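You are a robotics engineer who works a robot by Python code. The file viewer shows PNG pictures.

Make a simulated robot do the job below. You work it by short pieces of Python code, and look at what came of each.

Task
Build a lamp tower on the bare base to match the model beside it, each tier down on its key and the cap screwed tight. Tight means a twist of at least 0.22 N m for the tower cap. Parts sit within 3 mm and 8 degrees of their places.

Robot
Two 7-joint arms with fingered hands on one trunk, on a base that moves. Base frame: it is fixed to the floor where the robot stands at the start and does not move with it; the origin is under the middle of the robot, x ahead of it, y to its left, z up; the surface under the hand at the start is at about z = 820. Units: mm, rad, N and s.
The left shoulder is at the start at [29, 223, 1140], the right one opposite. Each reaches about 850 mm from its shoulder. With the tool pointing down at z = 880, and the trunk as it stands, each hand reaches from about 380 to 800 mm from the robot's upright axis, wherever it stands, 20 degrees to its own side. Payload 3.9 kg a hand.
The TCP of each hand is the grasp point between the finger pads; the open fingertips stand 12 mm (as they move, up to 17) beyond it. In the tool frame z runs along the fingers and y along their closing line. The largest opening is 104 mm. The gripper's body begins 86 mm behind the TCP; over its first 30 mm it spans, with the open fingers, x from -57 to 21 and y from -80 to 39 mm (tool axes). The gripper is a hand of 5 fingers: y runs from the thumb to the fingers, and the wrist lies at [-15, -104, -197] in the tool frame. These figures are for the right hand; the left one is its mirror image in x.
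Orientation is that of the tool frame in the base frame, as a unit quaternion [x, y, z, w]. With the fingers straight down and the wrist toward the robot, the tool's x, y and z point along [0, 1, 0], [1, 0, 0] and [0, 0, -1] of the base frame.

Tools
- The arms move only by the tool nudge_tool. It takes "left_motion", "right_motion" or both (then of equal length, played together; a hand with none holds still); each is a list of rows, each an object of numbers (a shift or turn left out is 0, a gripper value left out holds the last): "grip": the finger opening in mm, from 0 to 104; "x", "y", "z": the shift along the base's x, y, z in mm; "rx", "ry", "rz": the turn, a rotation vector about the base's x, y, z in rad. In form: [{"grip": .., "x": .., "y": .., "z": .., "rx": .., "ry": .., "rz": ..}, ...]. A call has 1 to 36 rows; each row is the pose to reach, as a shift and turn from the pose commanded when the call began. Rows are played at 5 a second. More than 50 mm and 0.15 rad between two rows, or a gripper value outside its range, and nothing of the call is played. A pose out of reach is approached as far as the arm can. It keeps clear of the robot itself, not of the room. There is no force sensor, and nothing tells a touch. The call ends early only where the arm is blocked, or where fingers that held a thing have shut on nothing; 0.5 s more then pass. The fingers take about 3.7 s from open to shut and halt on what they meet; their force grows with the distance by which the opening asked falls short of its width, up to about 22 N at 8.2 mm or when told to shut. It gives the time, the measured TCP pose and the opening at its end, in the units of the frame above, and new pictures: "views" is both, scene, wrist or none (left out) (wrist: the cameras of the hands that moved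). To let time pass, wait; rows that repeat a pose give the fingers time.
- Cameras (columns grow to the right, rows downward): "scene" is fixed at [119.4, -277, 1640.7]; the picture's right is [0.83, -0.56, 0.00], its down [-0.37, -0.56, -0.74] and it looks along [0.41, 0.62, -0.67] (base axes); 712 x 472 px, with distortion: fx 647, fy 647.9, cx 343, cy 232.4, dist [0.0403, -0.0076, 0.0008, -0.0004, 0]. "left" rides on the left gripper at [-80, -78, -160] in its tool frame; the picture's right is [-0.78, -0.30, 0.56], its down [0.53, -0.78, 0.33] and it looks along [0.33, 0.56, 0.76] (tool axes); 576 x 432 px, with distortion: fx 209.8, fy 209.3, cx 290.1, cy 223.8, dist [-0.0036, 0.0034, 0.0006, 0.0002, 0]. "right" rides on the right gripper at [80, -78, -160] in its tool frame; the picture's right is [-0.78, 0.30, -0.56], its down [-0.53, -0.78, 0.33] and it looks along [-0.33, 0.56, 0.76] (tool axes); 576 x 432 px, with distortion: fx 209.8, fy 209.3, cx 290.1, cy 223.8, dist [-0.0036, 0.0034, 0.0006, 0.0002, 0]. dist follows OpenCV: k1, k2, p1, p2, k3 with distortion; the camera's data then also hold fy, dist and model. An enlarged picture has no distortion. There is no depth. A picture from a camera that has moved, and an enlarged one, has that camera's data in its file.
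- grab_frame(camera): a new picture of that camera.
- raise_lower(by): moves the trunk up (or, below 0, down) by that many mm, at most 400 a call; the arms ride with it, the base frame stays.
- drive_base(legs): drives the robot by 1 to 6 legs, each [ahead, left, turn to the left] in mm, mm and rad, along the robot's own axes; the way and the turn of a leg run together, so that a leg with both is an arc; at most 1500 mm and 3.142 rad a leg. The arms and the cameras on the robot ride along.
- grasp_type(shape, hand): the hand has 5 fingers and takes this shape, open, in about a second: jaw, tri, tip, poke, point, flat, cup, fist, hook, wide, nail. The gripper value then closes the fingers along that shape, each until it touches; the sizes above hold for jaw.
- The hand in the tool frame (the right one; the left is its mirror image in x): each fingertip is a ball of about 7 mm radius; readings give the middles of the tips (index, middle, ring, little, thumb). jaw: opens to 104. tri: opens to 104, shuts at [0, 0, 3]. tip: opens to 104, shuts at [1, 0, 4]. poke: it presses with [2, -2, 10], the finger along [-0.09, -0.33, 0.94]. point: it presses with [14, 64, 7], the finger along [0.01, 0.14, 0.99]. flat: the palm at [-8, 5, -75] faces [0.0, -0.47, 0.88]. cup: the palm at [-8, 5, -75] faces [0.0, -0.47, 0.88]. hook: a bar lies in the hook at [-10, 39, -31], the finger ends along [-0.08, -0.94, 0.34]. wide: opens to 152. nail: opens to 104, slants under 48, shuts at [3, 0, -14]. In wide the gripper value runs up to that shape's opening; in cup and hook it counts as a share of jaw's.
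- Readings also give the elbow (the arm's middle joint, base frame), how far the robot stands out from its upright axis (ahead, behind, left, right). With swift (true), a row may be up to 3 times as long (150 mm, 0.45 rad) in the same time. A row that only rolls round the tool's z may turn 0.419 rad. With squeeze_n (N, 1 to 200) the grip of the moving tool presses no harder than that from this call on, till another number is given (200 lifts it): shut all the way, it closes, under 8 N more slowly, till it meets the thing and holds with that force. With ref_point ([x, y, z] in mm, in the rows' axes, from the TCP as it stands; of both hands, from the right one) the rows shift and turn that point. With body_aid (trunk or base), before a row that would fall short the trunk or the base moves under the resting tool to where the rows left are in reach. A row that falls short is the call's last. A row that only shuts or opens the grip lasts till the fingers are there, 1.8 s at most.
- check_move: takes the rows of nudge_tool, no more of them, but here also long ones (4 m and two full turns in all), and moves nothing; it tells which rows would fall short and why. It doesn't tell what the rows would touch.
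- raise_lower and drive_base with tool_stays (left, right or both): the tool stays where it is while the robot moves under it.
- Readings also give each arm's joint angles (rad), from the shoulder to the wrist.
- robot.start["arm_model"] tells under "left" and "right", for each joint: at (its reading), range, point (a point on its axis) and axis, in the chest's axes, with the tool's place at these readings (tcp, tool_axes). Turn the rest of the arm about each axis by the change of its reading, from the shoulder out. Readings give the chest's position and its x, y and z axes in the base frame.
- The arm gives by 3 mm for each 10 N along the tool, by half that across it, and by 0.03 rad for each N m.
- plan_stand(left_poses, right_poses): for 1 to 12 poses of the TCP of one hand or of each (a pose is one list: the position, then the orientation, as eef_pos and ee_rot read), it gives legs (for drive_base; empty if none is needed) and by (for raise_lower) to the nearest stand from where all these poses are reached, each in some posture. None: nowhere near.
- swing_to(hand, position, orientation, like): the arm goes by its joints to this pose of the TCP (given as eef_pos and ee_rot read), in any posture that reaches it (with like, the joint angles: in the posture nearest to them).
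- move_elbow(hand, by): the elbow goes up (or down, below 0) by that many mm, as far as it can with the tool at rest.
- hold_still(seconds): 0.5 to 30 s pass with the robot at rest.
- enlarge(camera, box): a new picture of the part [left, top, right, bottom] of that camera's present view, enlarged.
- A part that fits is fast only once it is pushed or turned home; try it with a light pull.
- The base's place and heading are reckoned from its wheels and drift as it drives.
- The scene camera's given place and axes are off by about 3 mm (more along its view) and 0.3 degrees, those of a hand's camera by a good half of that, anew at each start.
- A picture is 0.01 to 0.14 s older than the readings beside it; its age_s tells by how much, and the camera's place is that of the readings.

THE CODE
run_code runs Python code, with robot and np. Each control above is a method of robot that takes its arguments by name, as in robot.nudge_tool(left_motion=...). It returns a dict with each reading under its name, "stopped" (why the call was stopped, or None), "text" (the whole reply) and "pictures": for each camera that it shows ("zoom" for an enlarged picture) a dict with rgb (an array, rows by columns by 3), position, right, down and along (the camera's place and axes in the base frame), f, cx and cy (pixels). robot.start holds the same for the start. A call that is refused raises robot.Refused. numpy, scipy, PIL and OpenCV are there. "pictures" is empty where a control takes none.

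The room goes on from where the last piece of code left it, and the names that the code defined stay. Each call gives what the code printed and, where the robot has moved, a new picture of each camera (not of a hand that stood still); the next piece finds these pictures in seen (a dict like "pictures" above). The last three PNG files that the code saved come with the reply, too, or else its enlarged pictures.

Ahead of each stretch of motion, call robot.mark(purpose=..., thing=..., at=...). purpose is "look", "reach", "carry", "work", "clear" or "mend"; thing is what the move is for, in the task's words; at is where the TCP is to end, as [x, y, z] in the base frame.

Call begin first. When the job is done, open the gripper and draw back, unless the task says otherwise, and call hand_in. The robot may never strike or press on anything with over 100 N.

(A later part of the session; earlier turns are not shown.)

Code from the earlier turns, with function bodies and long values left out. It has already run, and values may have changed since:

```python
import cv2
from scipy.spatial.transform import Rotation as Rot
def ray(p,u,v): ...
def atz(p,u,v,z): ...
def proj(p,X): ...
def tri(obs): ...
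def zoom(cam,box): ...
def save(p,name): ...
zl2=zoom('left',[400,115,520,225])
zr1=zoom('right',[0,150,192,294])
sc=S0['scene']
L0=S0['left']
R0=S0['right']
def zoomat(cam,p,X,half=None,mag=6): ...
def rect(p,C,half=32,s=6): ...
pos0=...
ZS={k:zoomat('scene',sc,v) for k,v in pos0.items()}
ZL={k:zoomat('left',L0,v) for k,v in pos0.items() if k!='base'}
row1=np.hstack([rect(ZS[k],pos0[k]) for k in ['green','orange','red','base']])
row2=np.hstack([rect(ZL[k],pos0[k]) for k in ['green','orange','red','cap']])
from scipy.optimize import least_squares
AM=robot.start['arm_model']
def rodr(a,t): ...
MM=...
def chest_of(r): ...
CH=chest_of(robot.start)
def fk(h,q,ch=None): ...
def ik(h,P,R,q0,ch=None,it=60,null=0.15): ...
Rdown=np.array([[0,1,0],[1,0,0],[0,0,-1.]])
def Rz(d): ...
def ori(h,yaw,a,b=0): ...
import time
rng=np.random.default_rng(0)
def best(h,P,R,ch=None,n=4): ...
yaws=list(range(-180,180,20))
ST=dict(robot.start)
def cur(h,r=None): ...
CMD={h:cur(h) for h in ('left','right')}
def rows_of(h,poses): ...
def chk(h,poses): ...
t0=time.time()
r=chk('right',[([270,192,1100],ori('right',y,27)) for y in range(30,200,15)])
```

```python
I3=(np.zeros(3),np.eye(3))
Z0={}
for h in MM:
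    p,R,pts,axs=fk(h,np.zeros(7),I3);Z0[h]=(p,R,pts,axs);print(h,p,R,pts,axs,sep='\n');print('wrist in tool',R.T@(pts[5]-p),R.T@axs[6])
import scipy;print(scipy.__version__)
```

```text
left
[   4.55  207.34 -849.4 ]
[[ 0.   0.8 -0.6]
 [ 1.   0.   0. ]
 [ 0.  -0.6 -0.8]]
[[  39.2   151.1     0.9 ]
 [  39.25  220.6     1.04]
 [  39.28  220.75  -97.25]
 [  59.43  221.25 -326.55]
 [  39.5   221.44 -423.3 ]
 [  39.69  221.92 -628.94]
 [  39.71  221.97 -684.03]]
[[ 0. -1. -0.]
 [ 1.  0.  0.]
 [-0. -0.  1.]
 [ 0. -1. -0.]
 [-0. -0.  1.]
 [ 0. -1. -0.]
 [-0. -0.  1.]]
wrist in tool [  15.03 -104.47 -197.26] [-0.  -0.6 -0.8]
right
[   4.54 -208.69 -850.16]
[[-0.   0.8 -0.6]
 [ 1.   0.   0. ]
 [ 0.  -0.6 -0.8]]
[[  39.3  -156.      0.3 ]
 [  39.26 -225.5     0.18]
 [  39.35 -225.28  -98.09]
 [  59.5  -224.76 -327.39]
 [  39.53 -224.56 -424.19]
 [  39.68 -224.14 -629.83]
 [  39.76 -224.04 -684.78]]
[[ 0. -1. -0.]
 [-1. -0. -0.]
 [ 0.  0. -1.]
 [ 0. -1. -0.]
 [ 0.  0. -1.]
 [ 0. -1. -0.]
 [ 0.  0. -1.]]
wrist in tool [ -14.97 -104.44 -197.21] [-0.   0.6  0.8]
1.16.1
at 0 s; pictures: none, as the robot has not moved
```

```python
import warnings;warnings.filterwarnings('ignore')
T0=np.array([[0,.8,-.6],[1,0,0],[0,-.6,-.8]])
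q4s=np.linspace(0.14,2.9,400)
def v4(q4): return np.array([20,0,-327.6])+rodr([0,-1,0],q4)@np.array([-20,0,-302.4])
d4=np.array([np.linalg.norm(v4(q)) for q in q4s])
PSI=np.radians(np.arange(-180,180,5.))
wrap=lambda a:(a+np.pi)%(2*np.pi)-np.pi
def aik(h,P,R,ch):
    s=1 if h=='left' else -1
    Wb=np.array(P,float)+R@np.array([15*s,-104.5,-197.2])
    S=Z0[h][2][1];W=ch[1].T@(Wb-ch[0]);Rc=ch[1].T@R
    d=np.linalg.norm(W-S)
    if d>d4[0]-3 or d<d4[-1]: return None
    q4=np.interp(-d,-d4,q4s);v=v4(q4)/d;n=(W-S)/d
    e=np.array([20,0,-327.6]);ep=e-(e@v)*v;ep/=np.linalg.norm(ep)
    dn=np.array([0,0,-1.]);dp=dn-(dn@n)*n;dp/=np.linalg.norm(dp)
    Rs0=np.c_[n,dp,np.cross(n,dp)]@np.c_[v,ep,np.cross(v,ep)].T
    Rs=Rot.from_rotvec(np.outer(s*PSI,n))*Rot.from_matrix(Rs0)
    a=Rs.as_euler('YXZ');b=np.c_[wrap(a[:,0]+np.pi),wrap(np.pi-a[:,1]),wrap(a[:,2]+np.pi)]
    rg=MM[h]['rg']
    mg=lambda q,sl:np.minimum(q-rg[sl,0],rg[sl,1]-q).min(1)
    qa=a*[-1,s,s];qb=b*[-1,s,s];ma=mg(qa,slice(0,3));mb=mg(qb,slice(0,3))
    qs=np.where((ma>=mb)[:,None],qa,qb);ms=np.maximum(ma,mb)
    Rw=(Rs*Rot.from_rotvec([0,-q4,0])).inv()*Rot.from_matrix(Rc@T0.T)
    w=Rw.as_euler('ZYZ')
    if h=='right': w=np.c_[wrap(w[:,0]+np.pi),-w[:,1],wrap(w[:,2]+np.pi)]
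    qw=w*[s,-1,s];mw=mg(qw,slice(4,7))
    m=np.minimum(np.minimum(ms,mw),min(rg[3,1]-q4,q4-0.2))
    E=(Rs.apply(e)+S)@ch[1].T+ch[0]
    return dict(q=np.c_[qs,np.full(len(PSI),q4),qw],m=m,E=E,W=Wb,S=ch[1]@S+ch[0])
MODEL=np.array([356,432,1068.]);un=np.array([.944,.33,0])
def dmodel(X):
    dh=np.maximum(np.hypot(X[...,0]-MODEL[0],X[...,1]-MODEL[1])-26,0);return np.hypot(dh,np.maximum(X[...,2]-MODEL[2],0))
def clear(o,P):
    t=np.linspace(0,1,8)[:,None,None]
    X=np.concatenate([o['S']+t*(o['E']-o['S']),o['E']+t*(o['W']-o['E']),np.broadcast_to(o['W']+t*(np.array(P)-o['W']),(8,len(PSI),3))])
    return np.minimum(dmodel(X).min(0),(748-X@un).min(0))-55
def stand(x,y,hd,dz=0): return Rz(hd)@CH[0]+[x,y,dz],Rz(hd)@CH[1]
def score(h,P,R,ch):
    o=aik(h,P,R,ch)
    if o is None: return -1,None
    c=clear(o,P);m=np.where((c>25)&(PSI>-0.2),o['m'],-1)
    i=m.argmax();return m[i],np.degrees(PSI[i])
TG=dict(green=[499,516,850],orange=[430,331,850],red=[426,215,850],cap=[540,284,835],top=[270,192,1100],bot=[270,192,945])
def table(h,ch,a,yaws=range(-195,200,15),names=None):
    print(f'{h:6s}a={a:2d}',' '.join(f'{y:6d}' for y in yaws))
    for nm,P in TG.items():
        if names and nm not in names: continue
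        out=[]
        for y in yaws:
            m,ps=score(h,P,ori(h,y,a),ch);out.append('     -' if m<0 else f'{int(m*100):2d}/{ps:3.0f}')
        print(f'{nm:10s}',' '.join(out))
for st in [(0,0,0,0),(0,0,0,120),(-100,0,0,0),(-160,0,0,0)]:
    print(st);table('left',stand(*st),27)
table('left',stand(0,0,0),0)
table('right',stand(0,0,0),27);table('right',stand(0,0,0),0)
```

```text
9/125 29/130 31/130      -      -      -      -      -      -      -      -      -      -      - 46/ 10 48/ 10 47/  5 34/  0 28/120 32/115 35/120 33/120 31/125 31/125
red        32/120 30/120 32/125 33/125 38/120 45/115 47/110 14/125  2/ 10  2/ -5      -      -      - 57/ 15 48/ 10 42/  5 40/  5 43/  5 47/  5 32/  0 31/115 30/115 32/120 33/120 32/120 30/120 32/125
cap             -      -      -      -      -      -      -      -      -      -      -      -      -      -      - 83/ 30 82/ 35 76/ 30 60/ 20 48/ 10 35/  5 26/ -5 19/-10 12/-10      -      -      -
top        34/130 33/125 35/120 35/115 38/105 44/ 95 49/ 90 42/ 70 33/ 55 23/ 40 11/ 30      -      -      -      -      -      -      -      -      -      - 11/120 23/125 33/135 34/130 33/125 35/120
bot        38/115 41/115 45/110 50/110 58/105 64/100 60/ 90 53/ 75 45/ 60 35/ 45 24/ 30 13/ 15  2/ -5      -      -      -      -      -      -  2/110 13/115 24/120 32/120 34/120 38/115 41/115 45/110
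(-100, 0, 0, 0)
left  a=27   -195   -180   -165   -150   -135   -120   -105    -90    -75    -60    -45    -30    -15      0     15     30     45     60     75     90    105    120    135    150    165    180    195
green           -      -      -      -      -      -      -      -      -      -      -      -      - 24/-10 68/ 10 92/ 40      -      -      -      -      -      -      -      -      -      -      -
orange     18/130 10/140      -      -      -      -      -      -      -      -      -      -      -      -      -      -      - 55/ 70 45/ 90 32/ -5 25/-10 12/-10  8/130 16/120 18/130 10/140      -
red        14/135  3/140      -      -      -      -      - 30/100      -      -      -      -      - 70/ 35 59/ 25 52/ 20 49/ 60 46/ 95 28/  0 20/ -5 11/-10 12/130 20/125 20/130 14/135  3/140      -
cap             -      -      -      -      -      -      -      -      -      -      -      -      -      -      - 79/ 25 92/ 75 79/ 90 58/ 90 42/ 90 30/  0 25/ -5      -      -      -      -      -
top        10/150  8/150  6/145  5/130  9/120 17/105 25/ 95 36/ 85 45/ 80 59/ 75 54/ 60 40/ 50 27/ 40 15/ 40  6/ 50  1/ 60  0/ 80  4/100  6/145      -  8/130 18/145 20/150 14/150 10/150  8/150  6/145
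bot        24/135 25/130 26/130 31/125 34/115 39/105 46/ 95 55/ 90 65/ 85 59/ 65 45/ 50 31/ 35 17/ 25  5/ 15      -      -      -      -  2/115 14/120 28/130 30/135 29/135 27/135 24/135 25/130 26/130
(-160, 0, 0, 0)
left  a=27   -195   -180   -165   -150   -135   -120   -105    -90    -75    -60    -45    -30    -15      0     15     30     45     60     75     90    105    120    135    150    165    180    195
green           -      -      -      -      -      -      -      -      -      -      -      -      -      -      - 53/ 15      -      -      -      -      -      -      -      -      -      -      -
orange          -      -      -      -      -      -      -      -      -      -      -      -      -      -      -      -      - 77/ 90 55/ 90 36/  0 28/ -5 20/-10  8/-10  0/-10      -      -      -
red             -      -      -      -      -      -      -      -      -      -      -      -      - 96/ 55 83/ 45 75/ 55 73/ 85 56/ 95 36/ 95 25/  0 16/ -5  8/-10      -      -      -      -      -
cap             -      -      -      -      -      -      -      -      -      -      -      -      -      -      - 84/ 35 98/ 65 92/ 90 72/ 90 57/ 90 33/ 10      -      -      -      -      -      -
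top         3/155      -      -      -      -  7/115 17/105 30/ 90 42/ 85 55/ 80 70/ 75 61/ 65 47/ 55 34/ 50 25/ 55 19/ 70 18/ 85 22/105 16/145  5/160      -  9/135 14/150  8/150  3/155      -      -
bot        19/135 17/135 18/135 19/130 24/125 28/110 38/100 49/ 90 63/ 85 77/ 80 68/ 65 53/ 45 38/ 35 25/ 25 15/ 20  9/ 30  8/ 60 12/ 95  3/145 12/140 24/130 27/135 27/135 23/135 19/135 17/135 18/135
left  a= 0   -195   -180   -165   -150   -135   -120   -105    -90    -75    -60    -45    -30    -15      0     15     30     45     60     75     90    105    120    135    150    165    180    195
green           -      -      -      -      -      -      -      - 39/ 75 65/ 85 83/ 80 99/ 80 112/ 85      -      -      -      -      -      -      -      -      -      -      -      -      -      -
orange     10/125 11/130  1/140  1/145      -      -      -      -      -      -      -      -      -      - 32/ 35 32/ 60 29/ 80 24/115 30/115 32/115 16/115  3/130      -      - 10/125 11/130  1/140
red        35/120 37/120 45/115 33/120 20/125  6/130      -      -  4/ 15 25/ 25 43/ 40 35/ 30 29/ 25 25/ 30 25/ 60 29/105 35/110 39/115 26/115 12/105  1/145      - 10/105 22/115 35/120 37/120 45/115
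cap             -      -      -      -      -      -      -      -      -      - 17/-10 30/  0 44/ 15 50/ 30 46/ 40 36/ -5 31/ -5 42/115 45/115 38/120 35/120 27/125 17/130  9/140      -      -      -
top        16/120 18/110 20/100 25/ 90 32/ 80 40/ 75 34/ 60 26/ 50 18/ 40 10/ 35  3/ 35      -      -      -      -      -  2/115  9/125 17/135 13/145  5/150  7/130 17/135 19/135 16/120 18/110 20/100
bot        40/115 41/105 40/ 95 37/ 85 33/ 75 27/ 60 19/ 50 11/ 40  2/ 30      -      -      -      -      -      -      -      -      -  1/165 10/110 18/115 26/120 32/120 37/120 40/115 41/105 40/ 95
right a=27   -195   -180   -165   -150   -135   -120   -105    -90    -75    -60    -45    -30    -15      0     15     30     45     60     75     90    105    120    135    150    165    180    195
green           -      -      -      -      -      -      -      -      -      -      -      -      -      -      -      -      -      -      -      -      -      -      -      -      -      -      -
orange          -      -      -      -      -      -      -      -      -      -      -      -      -      -  5/ 75  8/ 80  6/ 80      -      -      -      -      -      -      -      -      -      -
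red             -      -      -      -      -      -      -      -      -      -  3/ 70 14/ 80 24/ 90 32/ 95 40/ 95 46/ 80 45/ 80 23/130 27/105 11/ 85      -      -      -      -      -      -      -
cap             -      -      -      -      -      -      -      -      -      -      -      -      -  5/ 80  9/ 80  5/ 85      -      -      -      -      -      -      -      -      -      -      -
top             -      -      -      -      -      -      -      -      -      -  0/145 11/145 22/140 33/135 43/125 47/100 54/105 55/110 40/ 75 34/140 31/115 19/105  5/105      -      -      -      -
bot             -      -      -      -      -      -      -      -      -      -      -      - 11/ 95 24/ 85 36/ 80 38/ 65 46/ 60 54/ 90 33/ 80 31/125 32/105 21/ 90  7/ 90      -      -      -      -
right a= 0   -195   -180   -165   -150   -135   -120   -105    -90    -75    -60    -45    -30    -15      0     15     30     45     60     75     90    105    120    135    150    165    180    195
green           -      -      -      -      -      -      -      -      -      -      -      -      -      -      -      -      -      -      -      -      -      -      -      -      -      -      -
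orange          -      -      -      -      -      -      -      -      -      -      -      -      -      -      -      -      -      -      -      -      -      -      -      -      -      -      -
red             -      -      -      -      -      -      -      -      -      -      -      -      -  8/ 80 17/ 80 24/ 80 30/ 80 33/ 85 11/ 25 26/110 25/ 85 16/ 85  0/ 85      -      -      -      -
cap             -      -      -      -      -      -      -      -      -      -      -      -      -      -      -      -      -      -      -      -      -      -      -      -      -      -      -
top        12/110  2/110      -      -      -      -      -      -      -      -      -      -  2/140 10/140 19/135 26/135 33/130 39/125 42/120 30/155 38/135 37/115 30/110 22/110 12/110  2/110      -
bot        14/ 95  5/ 95      -      -      -      -      -      -      -      -      -      -      -  1/ 95  9/ 95 18/ 95 26/ 95 33/ 95 38/ 95 29/120 27/135 36/100 31/ 95 23/ 95 14/ 95  5/ 95      -
at 0 s; pictures: none, as the robot has not moved
```

```python
print('wall',[atz(sc,*uv,0)@un for uv in [(119,296),(66,259)]],atz(L0,346,307,0)@un,atz(R0,258,258,0)@un)
ys=range(-120,185,15)
for st in [(0,0,0,0),(0,0,0,-60),(0,0,0,60),(-33,95,19,0),(-50,145,19,0)]:
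    print(st);table('left',stand(*st),27,ys,['green','top','bot'])
    table('right',stand(*st),20,range(-45,160,15),['orange','red','cap','top','bot'])
```

```text
wall [np.float64(755.975356658463), np.float64(758.2670649651808)] 744.4248780407298 751.1382160928696
(0, 0, 0, 0)
left  a=27   -120   -105    -90    -75    -60    -45    -30    -15      0     15     30     45     60     75     90    105    120    135    150    165    180
green           -      -      -      -      -      - 22/ 35 65/ 60 93/ 70 115/ 75 97/ 55      -      -      -      -      -      - 21/-10  8/-10      -      -
top        22/ 90 31/ 80 38/ 75 42/ 65 32/ 50 21/ 35 10/ 25      -      -      -      -      -      -      -      - 10/135 21/145 21/150 22/150 18/145 14/135
bot        47/100 46/100 42/ 95 34/ 90 23/ 40 11/ 30      -      -      -      -      -      -      -      -      -      - 12/120 23/125 34/130 35/125 36/125
right a=20    -45    -30    -15      0     15     30     45     60     75     90    105    120    135    150
orange          -      -      -      -      -  3/ 80  2/ 80      -      -      -      -      -      -      -
red             -  9/ 75 20/ 80 29/ 85 36/ 85 41/ 80 42/ 85 18/140 26/115 19/ 85      -      -      -      -
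cap             -      -      -      -  2/ 80  1/ 85      -      -      -      -      -      -      -      -
top             -  8/145 18/140 28/135 37/130 45/125 50/120 51/115 41/ 85 35/140 34/120 24/110 12/110      -
bot             -      -  7/ 95 18/ 90 29/ 90 39/ 90 46/ 90 49/ 90 42/ 95 29/135 32/110 26/ 90 14/ 90  2/ 90
(0, 0, 0, -60)
left  a=27   -120   -105    -90    -75    -60    -45    -30    -15      0     15     30     45     60     75     90    105    120    135    150    165    180
green           -      -      -      -      -      - 37/ 60 72/ 75 94/ 75 109/ 80 92/ 60      -      -      -      -      -      - 12/-10  0/-10      -      -
top        14/ 85 22/ 75 30/ 70 39/ 65 43/ 60 33/ 45 22/ 35 12/ 30  3/ 30      -      -      -      -  3/145  0/135  7/145  9/150  7/155  8/155  8/160  4/145
bot        35/100 33/100 34/100 34/ 95 23/ 45 12/ 30      -      -      -      -      -      -      -      -      -  0/115 12/125 24/130 33/140 33/135 33/130
right a=20    -45    -30    -15      0     15     30     45     60     75     90    105    120    135    150
orange          -      -      -      -      -  4/ 85  4/ 90      -      -      -      -      -      -      -
red             -  9/ 85 19/ 85 29/ 85 37/ 85 42/ 85 43/ 90 21/ 85 25/125 22/ 90  2/ 90      -      -      -
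cap             -      -      -      -  5/ 85  5/ 85      -      -      -      -      -      -      -      -
top         3/150 13/150 23/150 33/145 41/135 48/130 51/125 52/120 39/ 85 35/145 32/125 22/115  8/115      -
bot             -      -  9/115 20/110 31/110 40/105 47/100 49/100 42/ 85 33/135 33/115 25/100 14/100  1/100
(0, 0, 0, 60)
left  a=27   -120   -105    -90    -75    -60    -45    -30    -15      0     15     30     45     60     75     90    105    120    135    150    165    180
green           -      -      -      -      -      -      - 50/ 30 82/ 50 105/ 60 106/ 55      -      -      -      -      -      - 31/-10 18/-10      -      -
top        32/ 90 40/ 85 45/ 75 36/ 60 26/ 45 14/ 30  2/ 25      -      -      -      -      -      -      -      -  2/120 14/130 26/140 30/145 30/140 25/130
bot        58/100 53/ 90 46/ 90 37/ 55 27/ 40 16/ 30  4/ 15      -      -      -      -      -      -      -      -  4/110 16/115 27/120 35/125 38/120 38/120
right a=20    -45    -30    -15      0     15     30     45     60     75     90    105    120    135    150
orange          -      -      -      -      -  0/ 75      -      -      -      -      -      -      -      -
red             -  9/ 75 18/ 85 26/ 90 33/ 95 40/ 75 40/ 80 17/135 25/100 14/ 80      -      -      -      -
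cap             -      -      -      -      -      -      -      -      -      -      -      -      -      -
top             -  2/130 12/125 22/120 33/115 41/110 48/110 50/105 42/ 80 33/140 33/120 25/100 13/100  1/100
bot             -      -  8/ 90 21/ 80 31/ 85 39/ 90 47/ 80 50/ 80 44/105 27/130 32/105 25/ 85 13/ 85  1/ 85
(-33, 95, 19, 0)
left  a=27   -120   -105    -90    -75    -60    -45    -30    -15      0     15     30     45     60     75     90    105    120    135    150    165    180
green           -      -      -      -      -      -      - 41/-10 77/ 40 101/ 55 112/ 70      -      -      -      -      -      -      -      -      -      -
top        23/100 34/ 90 44/ 80 57/ 80 64/ 75 50/ 60 36/ 50 24/ 50 15/ 55  9/ 65  8/ 85 12/105 13/155  2/165  4/130 13/140 18/155 15/155  9/160  7/160  4/155
bot        43/100 44/100 46/100 53/100 56/ 60 41/ 45 27/ 30 14/ 20  4/ 15      -      -  1/-10 10/145 22/140 21/130 17/125 14/125 13/125 12/125 14/125 17/125
right a=20    -45    -30    -15      0     15     30     45     60     75     90    105    120    135    150
orange          - 37/100 47/100 51/110 51/115 58/110 76/ 90 35/100 30/125 53/115 44/ 90      -      -      -
red        43/120 49/115 47/115 39/115 36/110 48/ 95 64/ 75 30/105 29/120 52/110 71/100 70/100 53/110 37/125
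cap        42/100 52/105 56/110 55/110 61/105 81/ 95 33/ 95 30/125 52/105      -      -      -      -      -
top        35/145 31/135 21/120 15/105 12/ 85 13/ 70 18/ 60 27/ 55 38/ 55 28/ 50 44/125 57/120 67/115 52/125
bot        30/130 19/120  9/105  1/ 85      -  0/ 35  6/ 25 15/ 30 27/ 40 21/130 41/120 56/110 72/105 67/110
(-50, 145, 19, 0)
left  a=27   -120   -105    -90    -75    -60    -45    -30    -15      0     15     30     45     60     75     90    105    120    135    150    165    180
green           -      -      -      -      -      -      - 53/ 10 85/ 45 106/ 70 109/ 75      -      -      -      -      -      -      -      -      -      -
top        22/100 36/ 90 48/ 85 63/ 80 71/ 75 56/ 60 42/ 55 31/ 55 23/ 65 19/ 80 20/100 26/115 13/160  5/170  2/130 10/145  7/150  2/150      -      -      -
bot        42/100 43/100 38/105 46/105 63/ 75 48/ 45 33/ 35 21/ 25 13/ 25  8/ 40 10/ 80 13/100  9/155 15/130 11/120  7/120  4/120  2/120  1/120  2/120  5/120
right a=20    -45    -30    -15      0     15     30     45     60     75     90    105    120    135    150
orange          - 48/110 54/110 49/115 47/115 57/105 84/ 95 25/ 95 33/125 56/110 59/ 90 36/ 60      -      -
red        41/120 46/110 42/115 34/115 35/ 95 51/ 70 62/ 90 14/ -5 34/115 56/105 78/100 69/105 52/115 38/120
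cap        54/110 58/110 53/110 52/110 62/105 83/ 95 20/ 90 34/120 58/105      -      -      -      -      -
top        27/140 17/125  9/110  4/ 90  3/ 75  7/ 60 14/ 50 23/ 45 34/ 50 24/125 42/115 57/110 61/115 49/125
bot        16/120  4/110      -      -      -      -  0/ 20 11/ 25 23/ 55 23/120 41/115 59/105 70/100 63/105
at 0 s; pictures: none, as the robot has not moved
```

```python
def clear(o,P):
    t=np.linspace(0,1,8)[:,None,None]
    X=np.concatenate([o['S']+t*(o['E']-o['S']),o['E']+t*(o['W']-o['E']),np.broadcast_to(o['W']+.6*t*(np.array(P)-o['W']),(8,len(PSI),3))])
    return np.minimum(dmodel(X).min(0),(748-X@un).min(0))-55
vn=np.array([-.33,.944,0])
res=[]
t0=time.time()
for u in (0,-40,-80):
  for v in (150,200,250,300,350):
    for hd in (-10,5,19,35):
      for dz in (0,100):
        xy=u*un+v*vn;ch=stand(xy[0],xy[1],hd,dz);row=[]
        for nm,dy,a,ys_,zb_ in (('green',156,27,range(10,70,10),945),('orange',113,22,range(-10,70,20),990)):
            b=(-1,0)
            for y in ys_:
                m=score('right',TG[nm],ori('right',y,a),ch)[0]
                if m<=b[0]: continue
                m=min(m,score('right',[270,192,1105],ori('right',y+dy,a),ch)[0],score('right',[270,192,zb_],ori('right',y+dy,a),ch)[0])
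                if m>b[0]: b=(round(float(m),2),y)
            row.append(b)
        res.append((min(r[0] for r in row),u,v,hd,dz,row))
res.sort(reverse=True)
for r in res[:40]:print(r)
print(time.time()-t0)
```

```text
(0.39, 0, 150, 35, 100, [(0.39, 30), (0.56, 50)])
(0.38, 0, 200, 35, 100, [(0.38, 30), (0.48, 50)])
(0.33, -40, 150, 35, 100, [(0.33, 30), (0.48, 50)])
(0.31, 0, 250, 35, 100, [(0.31, 30), (0.42, 50)])
(0.3, 0, 250, 19, 100, [(0.3, 30), (0.48, 30)])
(0.3, -40, 200, 35, 100, [(0.3, 30), (0.44, 50)])
(0.29, 0, 350, 35, 100, [(0.29, 30), (0.49, 30)])
(0.29, 0, 200, 19, 100, [(0.29, 30), (0.47, 50)])
(0.27, 0, 300, 19, 100, [(0.27, 30), (0.45, 30)])
(0.27, -40, 250, 35, 100, [(0.27, 30), (0.46, 30)])
(0.26, 0, 300, 35, 100, [(0.26, 30), (0.48, 30)])
(0.26, 0, 150, 35, 0, [(0.26, 30), (0.42, 50)])
(0.24, -40, 350, 35, 100, [(0.24, 30), (0.45, 30)])
(0.23, -40, 300, 35, 100, [(0.23, 30), (0.48, 30)])
(0.22, 0, 350, 19, 100, [(0.22, 50), (0.36, 30)])
(0.22, 0, 200, 35, 0, [(0.22, 30), (0.46, 30)])
(0.22, -80, 250, 35, 100, [(0.22, 30), (0.43, 30)])
(0.19, -40, 150, 35, 0, [(0.19, 30), (0.5, 30)])
(0.18, -80, 350, 35, 100, [(0.18, 30), (0.4, 30)])
(0.17, 0, 250, 35, 0, [(0.17, 30), (0.42, 30)])
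(0.17, 0, 200, 19, 0, [(0.17, 30), (0.47, 30)])
(0.17, 0, 150, 19, 0, [(0.17, 30), (0.52, 30)])
(0.17, -40, 200, 35, 0, [(0.17, 30), (0.43, 30)])
(0.16, 0, 250, 19, 0, [(0.16, 30), (0.42, -10)])
(0.16, -80, 300, 35, 100, [(0.16, 30), (0.42, 30)])
(0.15, 0, 300, 19, 0, [(0.15, 60), (0.41, 10)])
(0.15, -40, 350, 19, 100, [(0.15, 30), (0.35, 10)])
(0.13, 0, 300, 35, 0, [(0.13, 30), (0.38, 30)])
(0.12, 0, 350, 35, 0, [(0.12, 30), (0.35, 10)])
(0.12, -40, 250, 35, 0, [(0.12, 30), (0.37, 30)])
(0.1, 0, 350, 19, 0, [(0.1, 60), (0.37, 10)])
(0.1, -40, 200, 19, 0, [(0.1, 30), (0.49, -10)])
(0.1, -80, 150, 35, 0, [(0.1, 30), (0.46, 10)])
(0.09, 0, 350, 5, 0, [(0.09, 40), (0.44, -10)])
(0.09, 0, 250, 5, 0, [(0.09, 30), (0.51, 10)])
(0.09, -40, 250, 19, 0, [(0.09, 30), (0.48, 10)])
(0.08, 0, 300, 5, 0, [(0.08, 30), (0.46, -10)])
(0.08, -40, 350, 35, 0, [(0.08, 30), (0.4, 10)])
(0.08, -40, 300, 35, 0, [(0.08, 30), (0.39, 10)])
(0.08, -80, 200, 35, 0, [(0.08, 30), (0.45, -10)])
2.2703046798706055
at 0 s; pictures: none, as the robot has not moved
```

```python
dz=np.array([0,0,-120.])
def V(P,y,a=27): return (np.array(P,float)+dz,ori('left',y,a))
seq=[V([499,516,950],20),V([499,516,850],20),V([499,516,1000],10),V([470,400,1110],-20),V([380,250,1110],-60),V([270,192,1105],-100),V([270,192,1050],-110),V([270,192,1000],-150),V([270,192,945],-184),V([270,160,1010],-184)]
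print(chk('left',seq)['text'])
seq2=[V([380,250,1200],-60),V([270,192,1105],-100),V([270,192,1000],-150),V([270,192,945],-184),V([270,192,1090],-160),V([430,331,950],-190),V([430,331,850],-190),V([400,300,1000],-150),V([270,192,1105],-77),V([270,192,990],-77),V([270,192,1100],-90),V([426,215,950],-170),V([426,215,850],-190)]
print(chk('left',seq2)['text'])
table('left',stand(0,0,0,120),27,range(-240,50,15))
table('left',stand(0,0,0,120),0,range(-240,50,15),['red','cap','top'])
```

```text
left hand would fall short: row 9 (row 9: joint 4 at its end (1 is at the shoulder); short by 37.0 mm and 3.822 rad; another posture of the arm reaches the last pose; with body_aid the robot looks for a place from which the rows are in reach)
left fingertips at the last pose, as now bent (base frame): [[212.0, 168.0, 890.0], [210.0, 154.0, 882.0], [208.0, 137.0, 878.0], [209.0, 115.0, 888.0], [328.0, 154.0, 889.0]]
left hand would fall short: row 4, 5, 6, 7, 8, 13 (row 4: joint 4 at its end (1 is at the shoulder); short by 36.0 mm and 3.822 rad; another posture of the arm reaches the last pose; with body_aid the robot looks for a place from which the rows are in reach)
left fingertips at the last pose, as now bent (base frame): [[369.0, 229.0, 731.0], [366.0, 215.0, 722.0], [362.0, 199.0, 718.0], [361.0, 176.0, 728.0], [484.0, 203.0, 729.0]]
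left  a=27   -240   -225   -210   -195   -180   -165   -150   -135   -120   -105    -90    -75    -60    -45    -30    -15      0     15     30     45
green           - 43/-10 30/-10      -      -      -      -      -      -      -      -      -      -      -      - 20/ 20 64/ 15 91/ 35 110/ 45      -
orange     28/120 32/115 35/120 33/120 31/125 31/125 29/125 29/130 31/130      -      -      -      -      -      -      -      -      -      -      -
red        30/115 32/120 33/120 32/120 30/120 32/125 33/125 38/120 45/115 47/110 14/125  2/ 10  2/ -5      -      -      - 57/ 15 48/ 10 42/  5 40/  5
cap        26/ -5 19/-10 12/-10      -      -      -      -      -      -      -      -      -      -      -      -      -      -      - 83/ 30 82/ 35
top        11/120 23/125 33/135 34/130 33/125 35/120 35/115 38/105 44/ 95 49/ 90 42/ 70 33/ 55 23/ 40 11/ 30      -      -      -      -      -      -
bot        24/120 32/120 34/120 38/115 41/115 45/110 50/110 58/105 64/100 60/ 90 53/ 75 45/ 60 35/ 45 24/ 30 13/ 15  2/ -5      -      -      -      -
left  a= 0   -240   -225   -210   -195   -180   -165   -150   -135   -120   -105    -90    -75    -60    -45    -30    -15      0     15     30     45
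red             -  4/105 19/ 95 33/105 44/115 52/110 59/110 59/110 47/115 23/125 21/ 20 39/ 25 68/ 40 62/ 30 54/ 10 49/ 10 46/  5 46/  5 49/ 90 47/105
cap        33/110 27/125      -      -      -      -      -      -      -      - 20/-10      -      -      - 52/  0 72/ 20 88/ 40 80/ 50 68/ 60 64/105
top        25/120 33/125 35/120 38/120 41/110 41/100 38/ 90 34/ 75 28/ 60 20/ 50 12/ 40  3/ 30      -      -      -      -      -      -      -      -
at 0 s; pictures: scene
```

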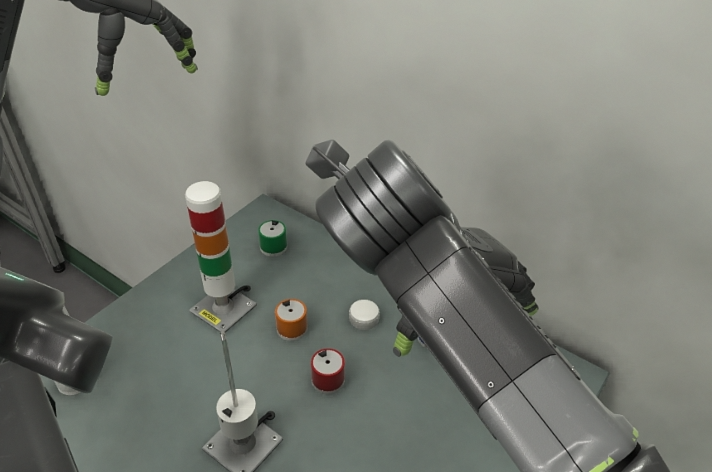

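```python
def rows_of(h,poses):
    P0,R0_=CMD[h];out=[];prev=np.zeros(3)
    for ps in poses:
        P,R=ps[0],ps[1];d=np.array(P,float)-P0;rv=Rot.from_matrix(R@R0_.T).as_rotvec()
        n=np.linalg.norm(rv)
        if n>1:
            alt=rv-2*np.pi*rv/n
            if np.linalg.norm(alt-prev)<np.linalg.norm(rv-prev): rv=alt
        prev=rv
        row=dict(x=float(d[0]),y=float(d[1]),z=float(d[2]),rx=float(rv[0]),ry=float(rv[1]),rz=float(rv[2]))
        if len(ps)>2 and ps[2] is not None: row['grip']=float(ps[2])
        out.append(row)
    return out
print(chk('left',seq)['text'])
print(chk('left',seq2)['text'])
for P,R in seq+seq2[4:]:
    o=aik('left',P-dz,R,stand(0,0,0,120));m=np.where(PSI>-.2,o['m'],-1);i=m.argmax();ok=np.degrees(PSI[m>0.03])
    c=clear(o,P-dz)
    print(P-dz,'W',o['W'].round(),'E',o['E'][i].round(),'q',o['q'][i],'psi',ok.min().round(),ok.max().round(),'clr',c[i].round(),c[m>0.03].min().round())
```

```text
every row is in reach
left fingertips at the last pose, as now bent (base frame): [[212.0, 168.0, 890.0], [210.0, 154.0, 882.0], [208.0, 137.0, 878.0], [209.0, 115.0, 888.0], [328.0, 154.0, 889.0]]
every row is in reach
left fingertips at the last pose, as now bent (base frame): [[369.0, 229.0, 730.0], [366.0, 215.0, 722.0], [362.0, 199.0, 718.0], [361.0, 176.0, 728.0], [484.0, 203.0, 729.0]]
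[499. 516. 950.] W [ 366.  577. 1119.] E [  69.  516. 1117.] q [ 0.21  1.11 -0.03  1.39  1.41 -0.88  0.26] psi -10.0 175.0 clr 55.0 2.0
[499. 516. 850.] W [ 366.  577. 1019.] E [  97.  437. 1020.] q [ 0.27  0.7   0.27  1.19  1.1  -1.02 -0.07] psi -10.0 135.0 clr 44.0 5.0
[ 499.  516. 1000.] W [ 378.  599. 1169.] E [  82.  535. 1174.] q [ 0.44  1.29 -0.32  1.32  1.75 -0.92  0.03] psi -10.0 175.0 clr 70.0 11.0
[ 470.  400. 1110.] W [ 407.  532. 1279.] E [ 109.  539. 1226.] q [ 1.1   1.35 -0.85  1.5   2.01 -1.21 -0.15] psi 15.0 165.0 clr 73.0 49.0
[ 380.  250. 1110.] W [ 417.  392. 1279.] E [ 149.  527. 1235.] q [ 1.39  1.24 -1.2   1.8   2.2  -1.33 -0.39] psi 35.0 120.0 clr 97.0 47.0
[ 270.  192. 1105.] W [ 389.  277. 1274.] E [ 193.  506. 1247.] q [ 1.55  1.1  -1.41  2.04  2.33 -1.49 -0.65] psi 50.0 125.0 clr 144.0 59.0
[ 270.  192. 1050.] W [ 402.  255. 1219.] E [ 215.  492. 1238.] q [ 1.52  1.02 -1.56  1.99  2.26 -1.48 -0.85] psi 55.0 130.0 clr 114.0 45.0
[ 270.  192. 1000.] W [ 412.  155. 1169.] E [ 297.  409. 1288.] q [ 1.78  0.66 -2.05  1.9   2.26 -1.53 -1.41] psi 75.0 135.0 clr 144.0 46.0
[270. 192. 945.] W [ 367.   82. 1114.] E [ 335.  340. 1270.] q [ 1.71  0.42 -2.15  1.92  2.02 -1.58 -1.69] psi 90.0 140.0 clr 152.0 61.0
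[ 270.  160. 1010.] W [ 367.   50. 1179.] E [ 337.  311. 1329.] q [ 1.9   0.32 -2.13  1.94  2.23 -1.58 -1.68] psi 90.0 150.0 clr 219.0 97.0
[ 270.  192. 1090.] W [ 403.  131. 1259.] E [ 288.  384. 1380.] q [ 2.11  0.56 -2.16  1.95  2.49 -1.61 -1.55] psi 90.0 140.0 clr 202.0 135.0
[430. 331. 950.] W [ 515.  212. 1119.] E [ 320.  371. 1288.] q [ 1.78  0.51 -2.29  1.41  1.87 -1.74 -2.4 ] psi 105.0 135.0 clr 103.0 90.0
[430. 331. 850.] W [ 515.  212. 1019.] E [ 323.  356. 1204.] q [ 1.49  0.47 -2.17  1.2   1.71 -1.68 -2.43] psi 95.0 140.0 clr 70.0 28.0
[ 400.  300. 1000.] W [ 542.  263. 1169.] E [ 306.  389. 1312.] q [ 1.87  0.58 -2.31  1.32  2.33 -1.74 -1.97] psi 100.0 135.0 clr 95.0 95.0
[ 270.  192. 1105.] W [ 347.  317. 1274.] E [ 149.  503. 1138.] q [ 0.75  1.05 -0.43  2.16  2.05 -1.59 -0.18] psi 35.0 120.0 clr 105.0 65.0
[270. 192. 990.] W [ 347.  317. 1159.] E [ 108.  486. 1081.] q [ 0.39  0.96 -0.38  2.11  1.78 -1.54 -0.41] psi 35.0 130.0 clr 48.0 46.0
[ 270.  192. 1100.] W [ 373.  296. 1269.] E [ 173.  506. 1178.] q [ 1.05  1.09 -0.82  2.09  2.16 -1.57 -0.41] psi 45.0 125.0 clr 111.0 59.0
[426. 215. 950.] W [ 547.  132. 1119.] E [ 347.  301. 1272.] q [ 1.72  0.29 -2.24  1.19  2.21 -1.75 -2.09] psi 100.0 140.0 clr 133.0 108.0
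[426. 215. 850.] W [ 511.   96. 1019.] E [ 347.  276. 1199.] q [ 1.48  0.21 -2.19  1.13  1.86 -1.69 -2.28] psi 95.0 140.0 clr 130.0 77.0
at 0 s; pictures: scene
```

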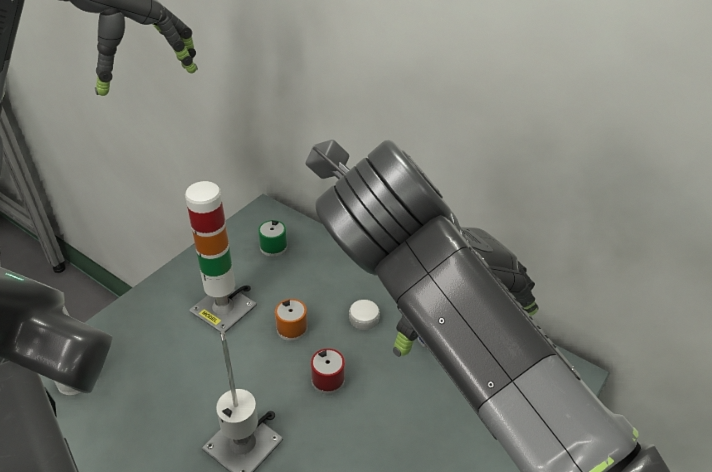

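```python
from scipy.interpolate import PchipInterpolator
LOG=[]
def path(wps,vmax=40,wmax=0.13,nmin=2):
    # wps: rows of [x,y,z,yaw,a,b,grip]; smooth, eased samples
    W=np.array(wps,float)
    seg=np.maximum(np.linalg.norm(np.diff(W[:,:3],axis=0),axis=1)/vmax,np.radians(np.linalg.norm(np.diff(W[:,3:6],axis=0),axis=1))/wmax)
    s=np.r_[0,np.cumsum(np.maximum(seg,1e-3))];f=PchipInterpolator(s,W)
    n=max(nmin,int(np.ceil(s[-1])))
    while True:
        w=np.ones(n)
        if n>=4: w[0]=w[-1]=.45
        if n>=8: w[0]=w[-1]=.3;w[1]=w[-2]=.7
        X=f(np.r_[0,np.cumsum(w)]/w.sum()*s[-1])
        if np.linalg.norm(np.diff(X[:,:3],axis=0),axis=1).max()<=min(vmax*1.15,48) and np.radians(np.linalg.norm(np.diff(X[:,3:6],axis=0),axis=1)).max()<=wmax*1.1: return X[1:]
        n+=1
def toposes(h,X): return [(x[:3],ori(h,x[3],x[4],x[5]),x[6]) for x in X]
WP={'left':np.r_[CMD['left'][0],0,0,0,104],'right':np.r_[CMD['right'][0],0,0,0,104]}
CMD={h:(CMD[h][0],Rdown.copy()) for h in CMD}
def report(r,h='left'):
    global ST
    ST={**ST,**{k:v for k,v in r.items() if k!='pictures'}};LOG.append(ST)
    P,R=cur(h)
    print('t',r['t'],'stopped',r['stopped'],'pos',P,'err',P-CMD[h][0],'rot err deg',np.degrees(Rot.from_matrix(R@CMD[h][1].T).as_rotvec()),'grip',r[h+'_grip_width'],'\n q',r[h+'_joint angles'],'elbow',r[h+'_elbow'],'chest',r['chest position'])
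    ex=[k for k in r if k not in robot.start]
    if ex: print({k:r[k] for k in ex})
def play(h,X,**kw):
    ps=toposes(h,X)
    r=robot.nudge_tool(**{h+'_motion':rows_of(h,ps)},**kw)
    CMD[h]=(ps[-1][0].copy(),ps[-1][1]);WP[h]=np.array(X[-1]);report(r,h);return r
def go(h,wps,vmax=40,wmax=.13,nmin=2,**kw):
    X=path([WP[h]]+list(wps),vmax,wmax,nmin);print(len(X),'rows');return play(h,X,**kw)
robot.mark(purpose='reach',thing='green tier',at=[502,516,851])
r=robot.grasp_type(shape='tri',hand='left');report(r);print(r['left_fingertips'])
r=go('left',[[470,522,1130,6,17,0,90],[502,516,1010,10,27,0,78],[502,516,905,10,27,0,74]])
print(r['left_fingertips'])
```

```text
t 0.9 stopped None pos [ 336.5  503.  1225.7] err [-0.4  0.   0.3] rot err deg [0. 0. 0.] grip 102.0 
 q [1.628, 1.408, -0.485, 1.663, 1.504, -2.016, 0.183] elbow [91.0, 545.0, 1158.0] chest [-10.9, 2.2, 1141.6]
[[-9.0, 58.6, 3.4], [9.2, 58.2, 4.2], [24.7, -7.2, -51.3], [37.1, -8.0, -55.2], [0.1, -59.6, 1.6]]
12 rows
t 4.6 stopped None pos [501.  513.5 903.9] err [-1.  -2.5 -1.1] rot err deg [ 0.06  0.19 -0.2 ] grip 75.0 
 q [0.679, 1.395, -0.634, 1.36, 1.869, -0.86, 0.052] elbow [81.2, 542.9, 1093.0] chest [-10.5, 2.4, 1141.6]
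{"left joints allow a turn about the tool's z of": [1.047, -2.443]}
[[-8.2, 44.5, 4.4], [9.2, 43.9, 4.2], [24.2, -7.0, -56.4], [35.6, -8.1, -62.3], [0.3, -44.5, 3.3]]
at 5 s; pictures: scene, left
```

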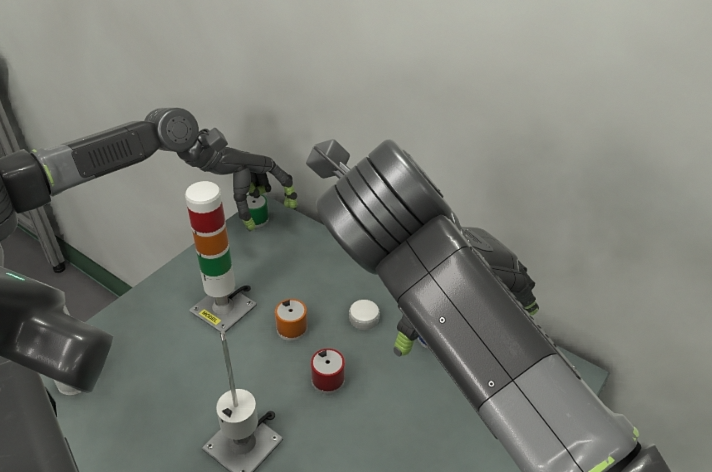

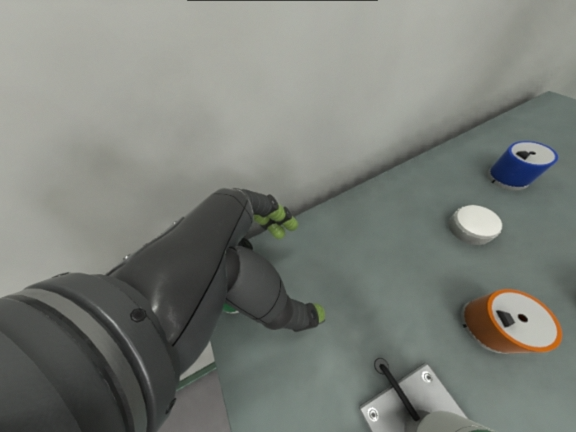

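```python
L1=seen['left'];S1=seen['scene']
print(atz(S1,258,203,864),atz(L1,232,305,830))
zg=zoom('scene',[205,165,323,244])
zgl=zoom('left',[180,250,324,358])
zall=zoom('scene',[160,170,400,400])
```

```text
[509.01 592.87 864.  ] [493.08 600.33 830.  ]
at 5 s; pictures: 036_zoom.png, 037_zoom.png, 038_zoom.png
```

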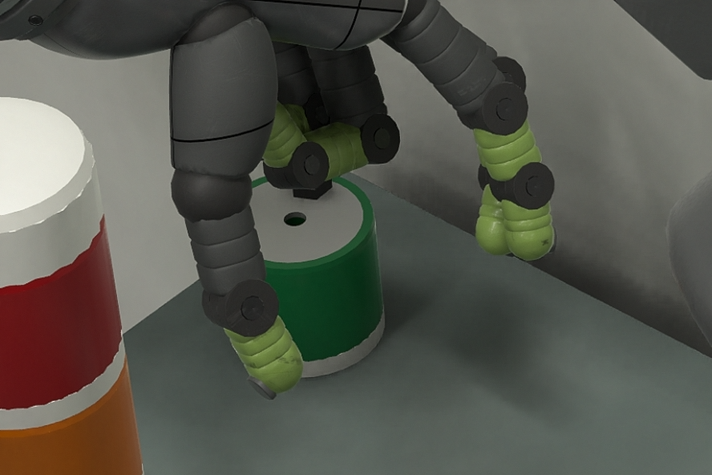

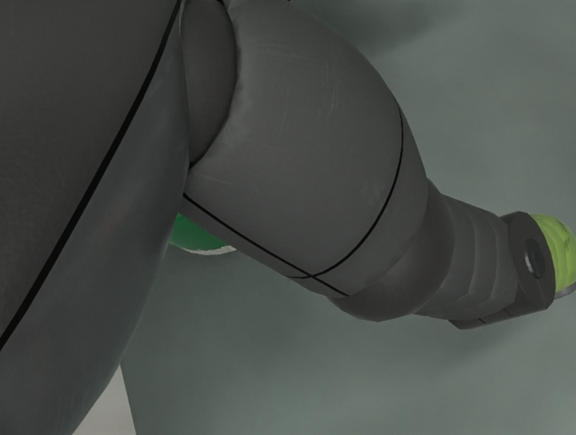

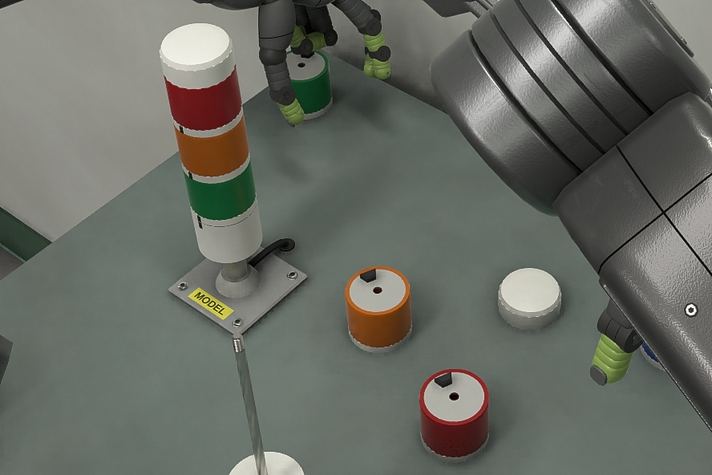

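```python
from scipy.ndimage import map_coordinates,gaussian_filter,gaussian_filter1d
def edgepts(p,C,r,w=2.0,n=180,Rm=None,ang=None,thr=6,chan=None):
    Rm=np.eye(3) if Rm is None else Rm
    th=np.radians(np.linspace(0,360,n,endpoint=False) if ang is None else np.array(ang));rr=np.arange(r-w,r+w+1e-6,0.05)
    D=np.outer(np.cos(th),Rm[:,0])+np.outer(np.sin(th),Rm[:,1])
    P=np.array(C)+D[:,None,:]*rr[None,:,None];uv=proj(p,P.reshape(-1,3))
    im=gaussian_filter(p['rgb'].astype(float),(.7,.7,0));H,W=im.shape[:2]
    v=np.stack([map_coordinates(im[...,c],[uv[:,1],uv[:,0]],order=1,mode='nearest') for c in range(3)],-1).reshape(len(th),len(rr),3)
    g=gaussian_filter1d(v,2.5,axis=1,order=1)*20
    g=np.linalg.norm(g,axis=2) if chan is None else g@np.array(chan,float)
    i=g.argmax(1);k=np.arange(len(th));uv=uv.reshape(len(th),len(rr),2)[k,i]
    ok=(g[k,i]>thr)&(i>2)&(i<len(rr)-3)&(uv[:,0]>2)&(uv[:,0]<W-3)&(uv[:,1]>2)&(uv[:,1]<H-3)
    return P[k,i][ok],uv[ok]
def circ(p,C,r,w=2.0,fixr=False,tol=.25,**kw):
    C=np.array(C,float)
    for ww in (w,min(w,1.0)):
        P,uv=edgepts(p,C,r,ww,**kw);Q=P[:,:2];b=None
        for _ in range(600):
            s=Q[rng.choice(len(Q),3,replace=False)]-C[:2]
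            try: x=np.linalg.solve(np.c_[2*s,np.ones(3)],(s**2).sum(1))
            except: continue
            r1=np.sqrt(x[2]+x[:2]@x[:2])
            if abs(r1-r)>.04*r+.4: continue
            inl=np.abs(np.linalg.norm(Q-C[:2]-x[:2],axis=1)-r1)<tol
            if b is None or inl.sum()>b[0].sum(): b=(inl,x[:2]+C[:2],r1)
        inl=b[0];f=least_squares(lambda x:np.linalg.norm(Q[inl]-x[:2],axis=1)-(r if fixr else x[2]),np.r_[b[1],b[2]])
        C[:2]=f.x[:2]
    return C,round(float(f.x[2]),2),int(inl.sum()),uv[inl]
pos1={'orange':[432,331,864],'cap':[542,284.5,839],'blue':[610.5,190,864],'mb':[385,440,826]}
ZL1={k:zoomat('left',L1,v,mag=4) for k,v in pos1.items()}
ZS['mb']=zoomat('scene',S1,[356,432,826]);ZS['bb']=zoomat('scene',S1,[270,192,826])
IN=[-1,-1,-1]
for nm,p,C in [('g S',ZS['green'],[495.5,515,864]),('o S',ZS['orange'],[426,330,864]),('r S',ZS['red'],[421,214.5,864]),('g L',ZL['green'],[502,516,864]),('o L',ZL['orange'],[432,331,864]),('r L',ZL['red'],[427,215.5,864]),('o L1',ZL1['orange'],[432,331,864]),('b L1',ZL1['blue'],[610,190,864]),('b L0',zl2,[610.5,190,864]),('b R',zr1,[610.5,190,864]),('r R',zr1,[426,215,864]),('g S1',zg,atz(zg,295,219,864))]:
    try: print(nm,circ(p,C,21.3,2.5,chan=IN)[:3])
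    except Exception as e: print(nm,e)
save(np.hstack([ZL1['orange']['rgb'],ZL1['blue']['rgb']]),'a.png');save(ZL1['mb'],'b.png');save(np.hstack([ZS['mb']['rgb'][:470],ZS['bb']['rgb'][:470]]),'c.png')
print(ZS['mb']['rgb'].shape)
```

```text
g S (array([495.16, 514.56, 864.  ]), 21.33, 172)
o S (array([425.78, 329.72, 864.  ]), 21.33, 162)
r S (array([420.84, 214.25, 864.  ]), 21.35, 177)
g L (array([501.71, 516.12, 864.  ]), 21.38, 180)
o L (array([431.95, 330.93, 864.  ]), 21.37, 180)
r L (array([426.81, 215.45, 864.  ]), 21.38, 180)
o L1 (array([431.16, 330.06, 864.  ]), 21.14, 180)
b L1 (array([607.42, 191.04, 864.  ]), 21.09, 180)
b L0 (array([610.46, 190.04, 864.  ]), 21.42, 178)
b R (array([610.97, 189.93, 864.  ]), 21.66, 178)
r R (array([426.  , 215.37, 864.  ]), 21.61, 180)
g S1 (array([504.78, 601.44, 864.  ]), 21.29, 99)
(475, 712, 3)
at 5 s; pictures: a.png, b.png, c.png
```

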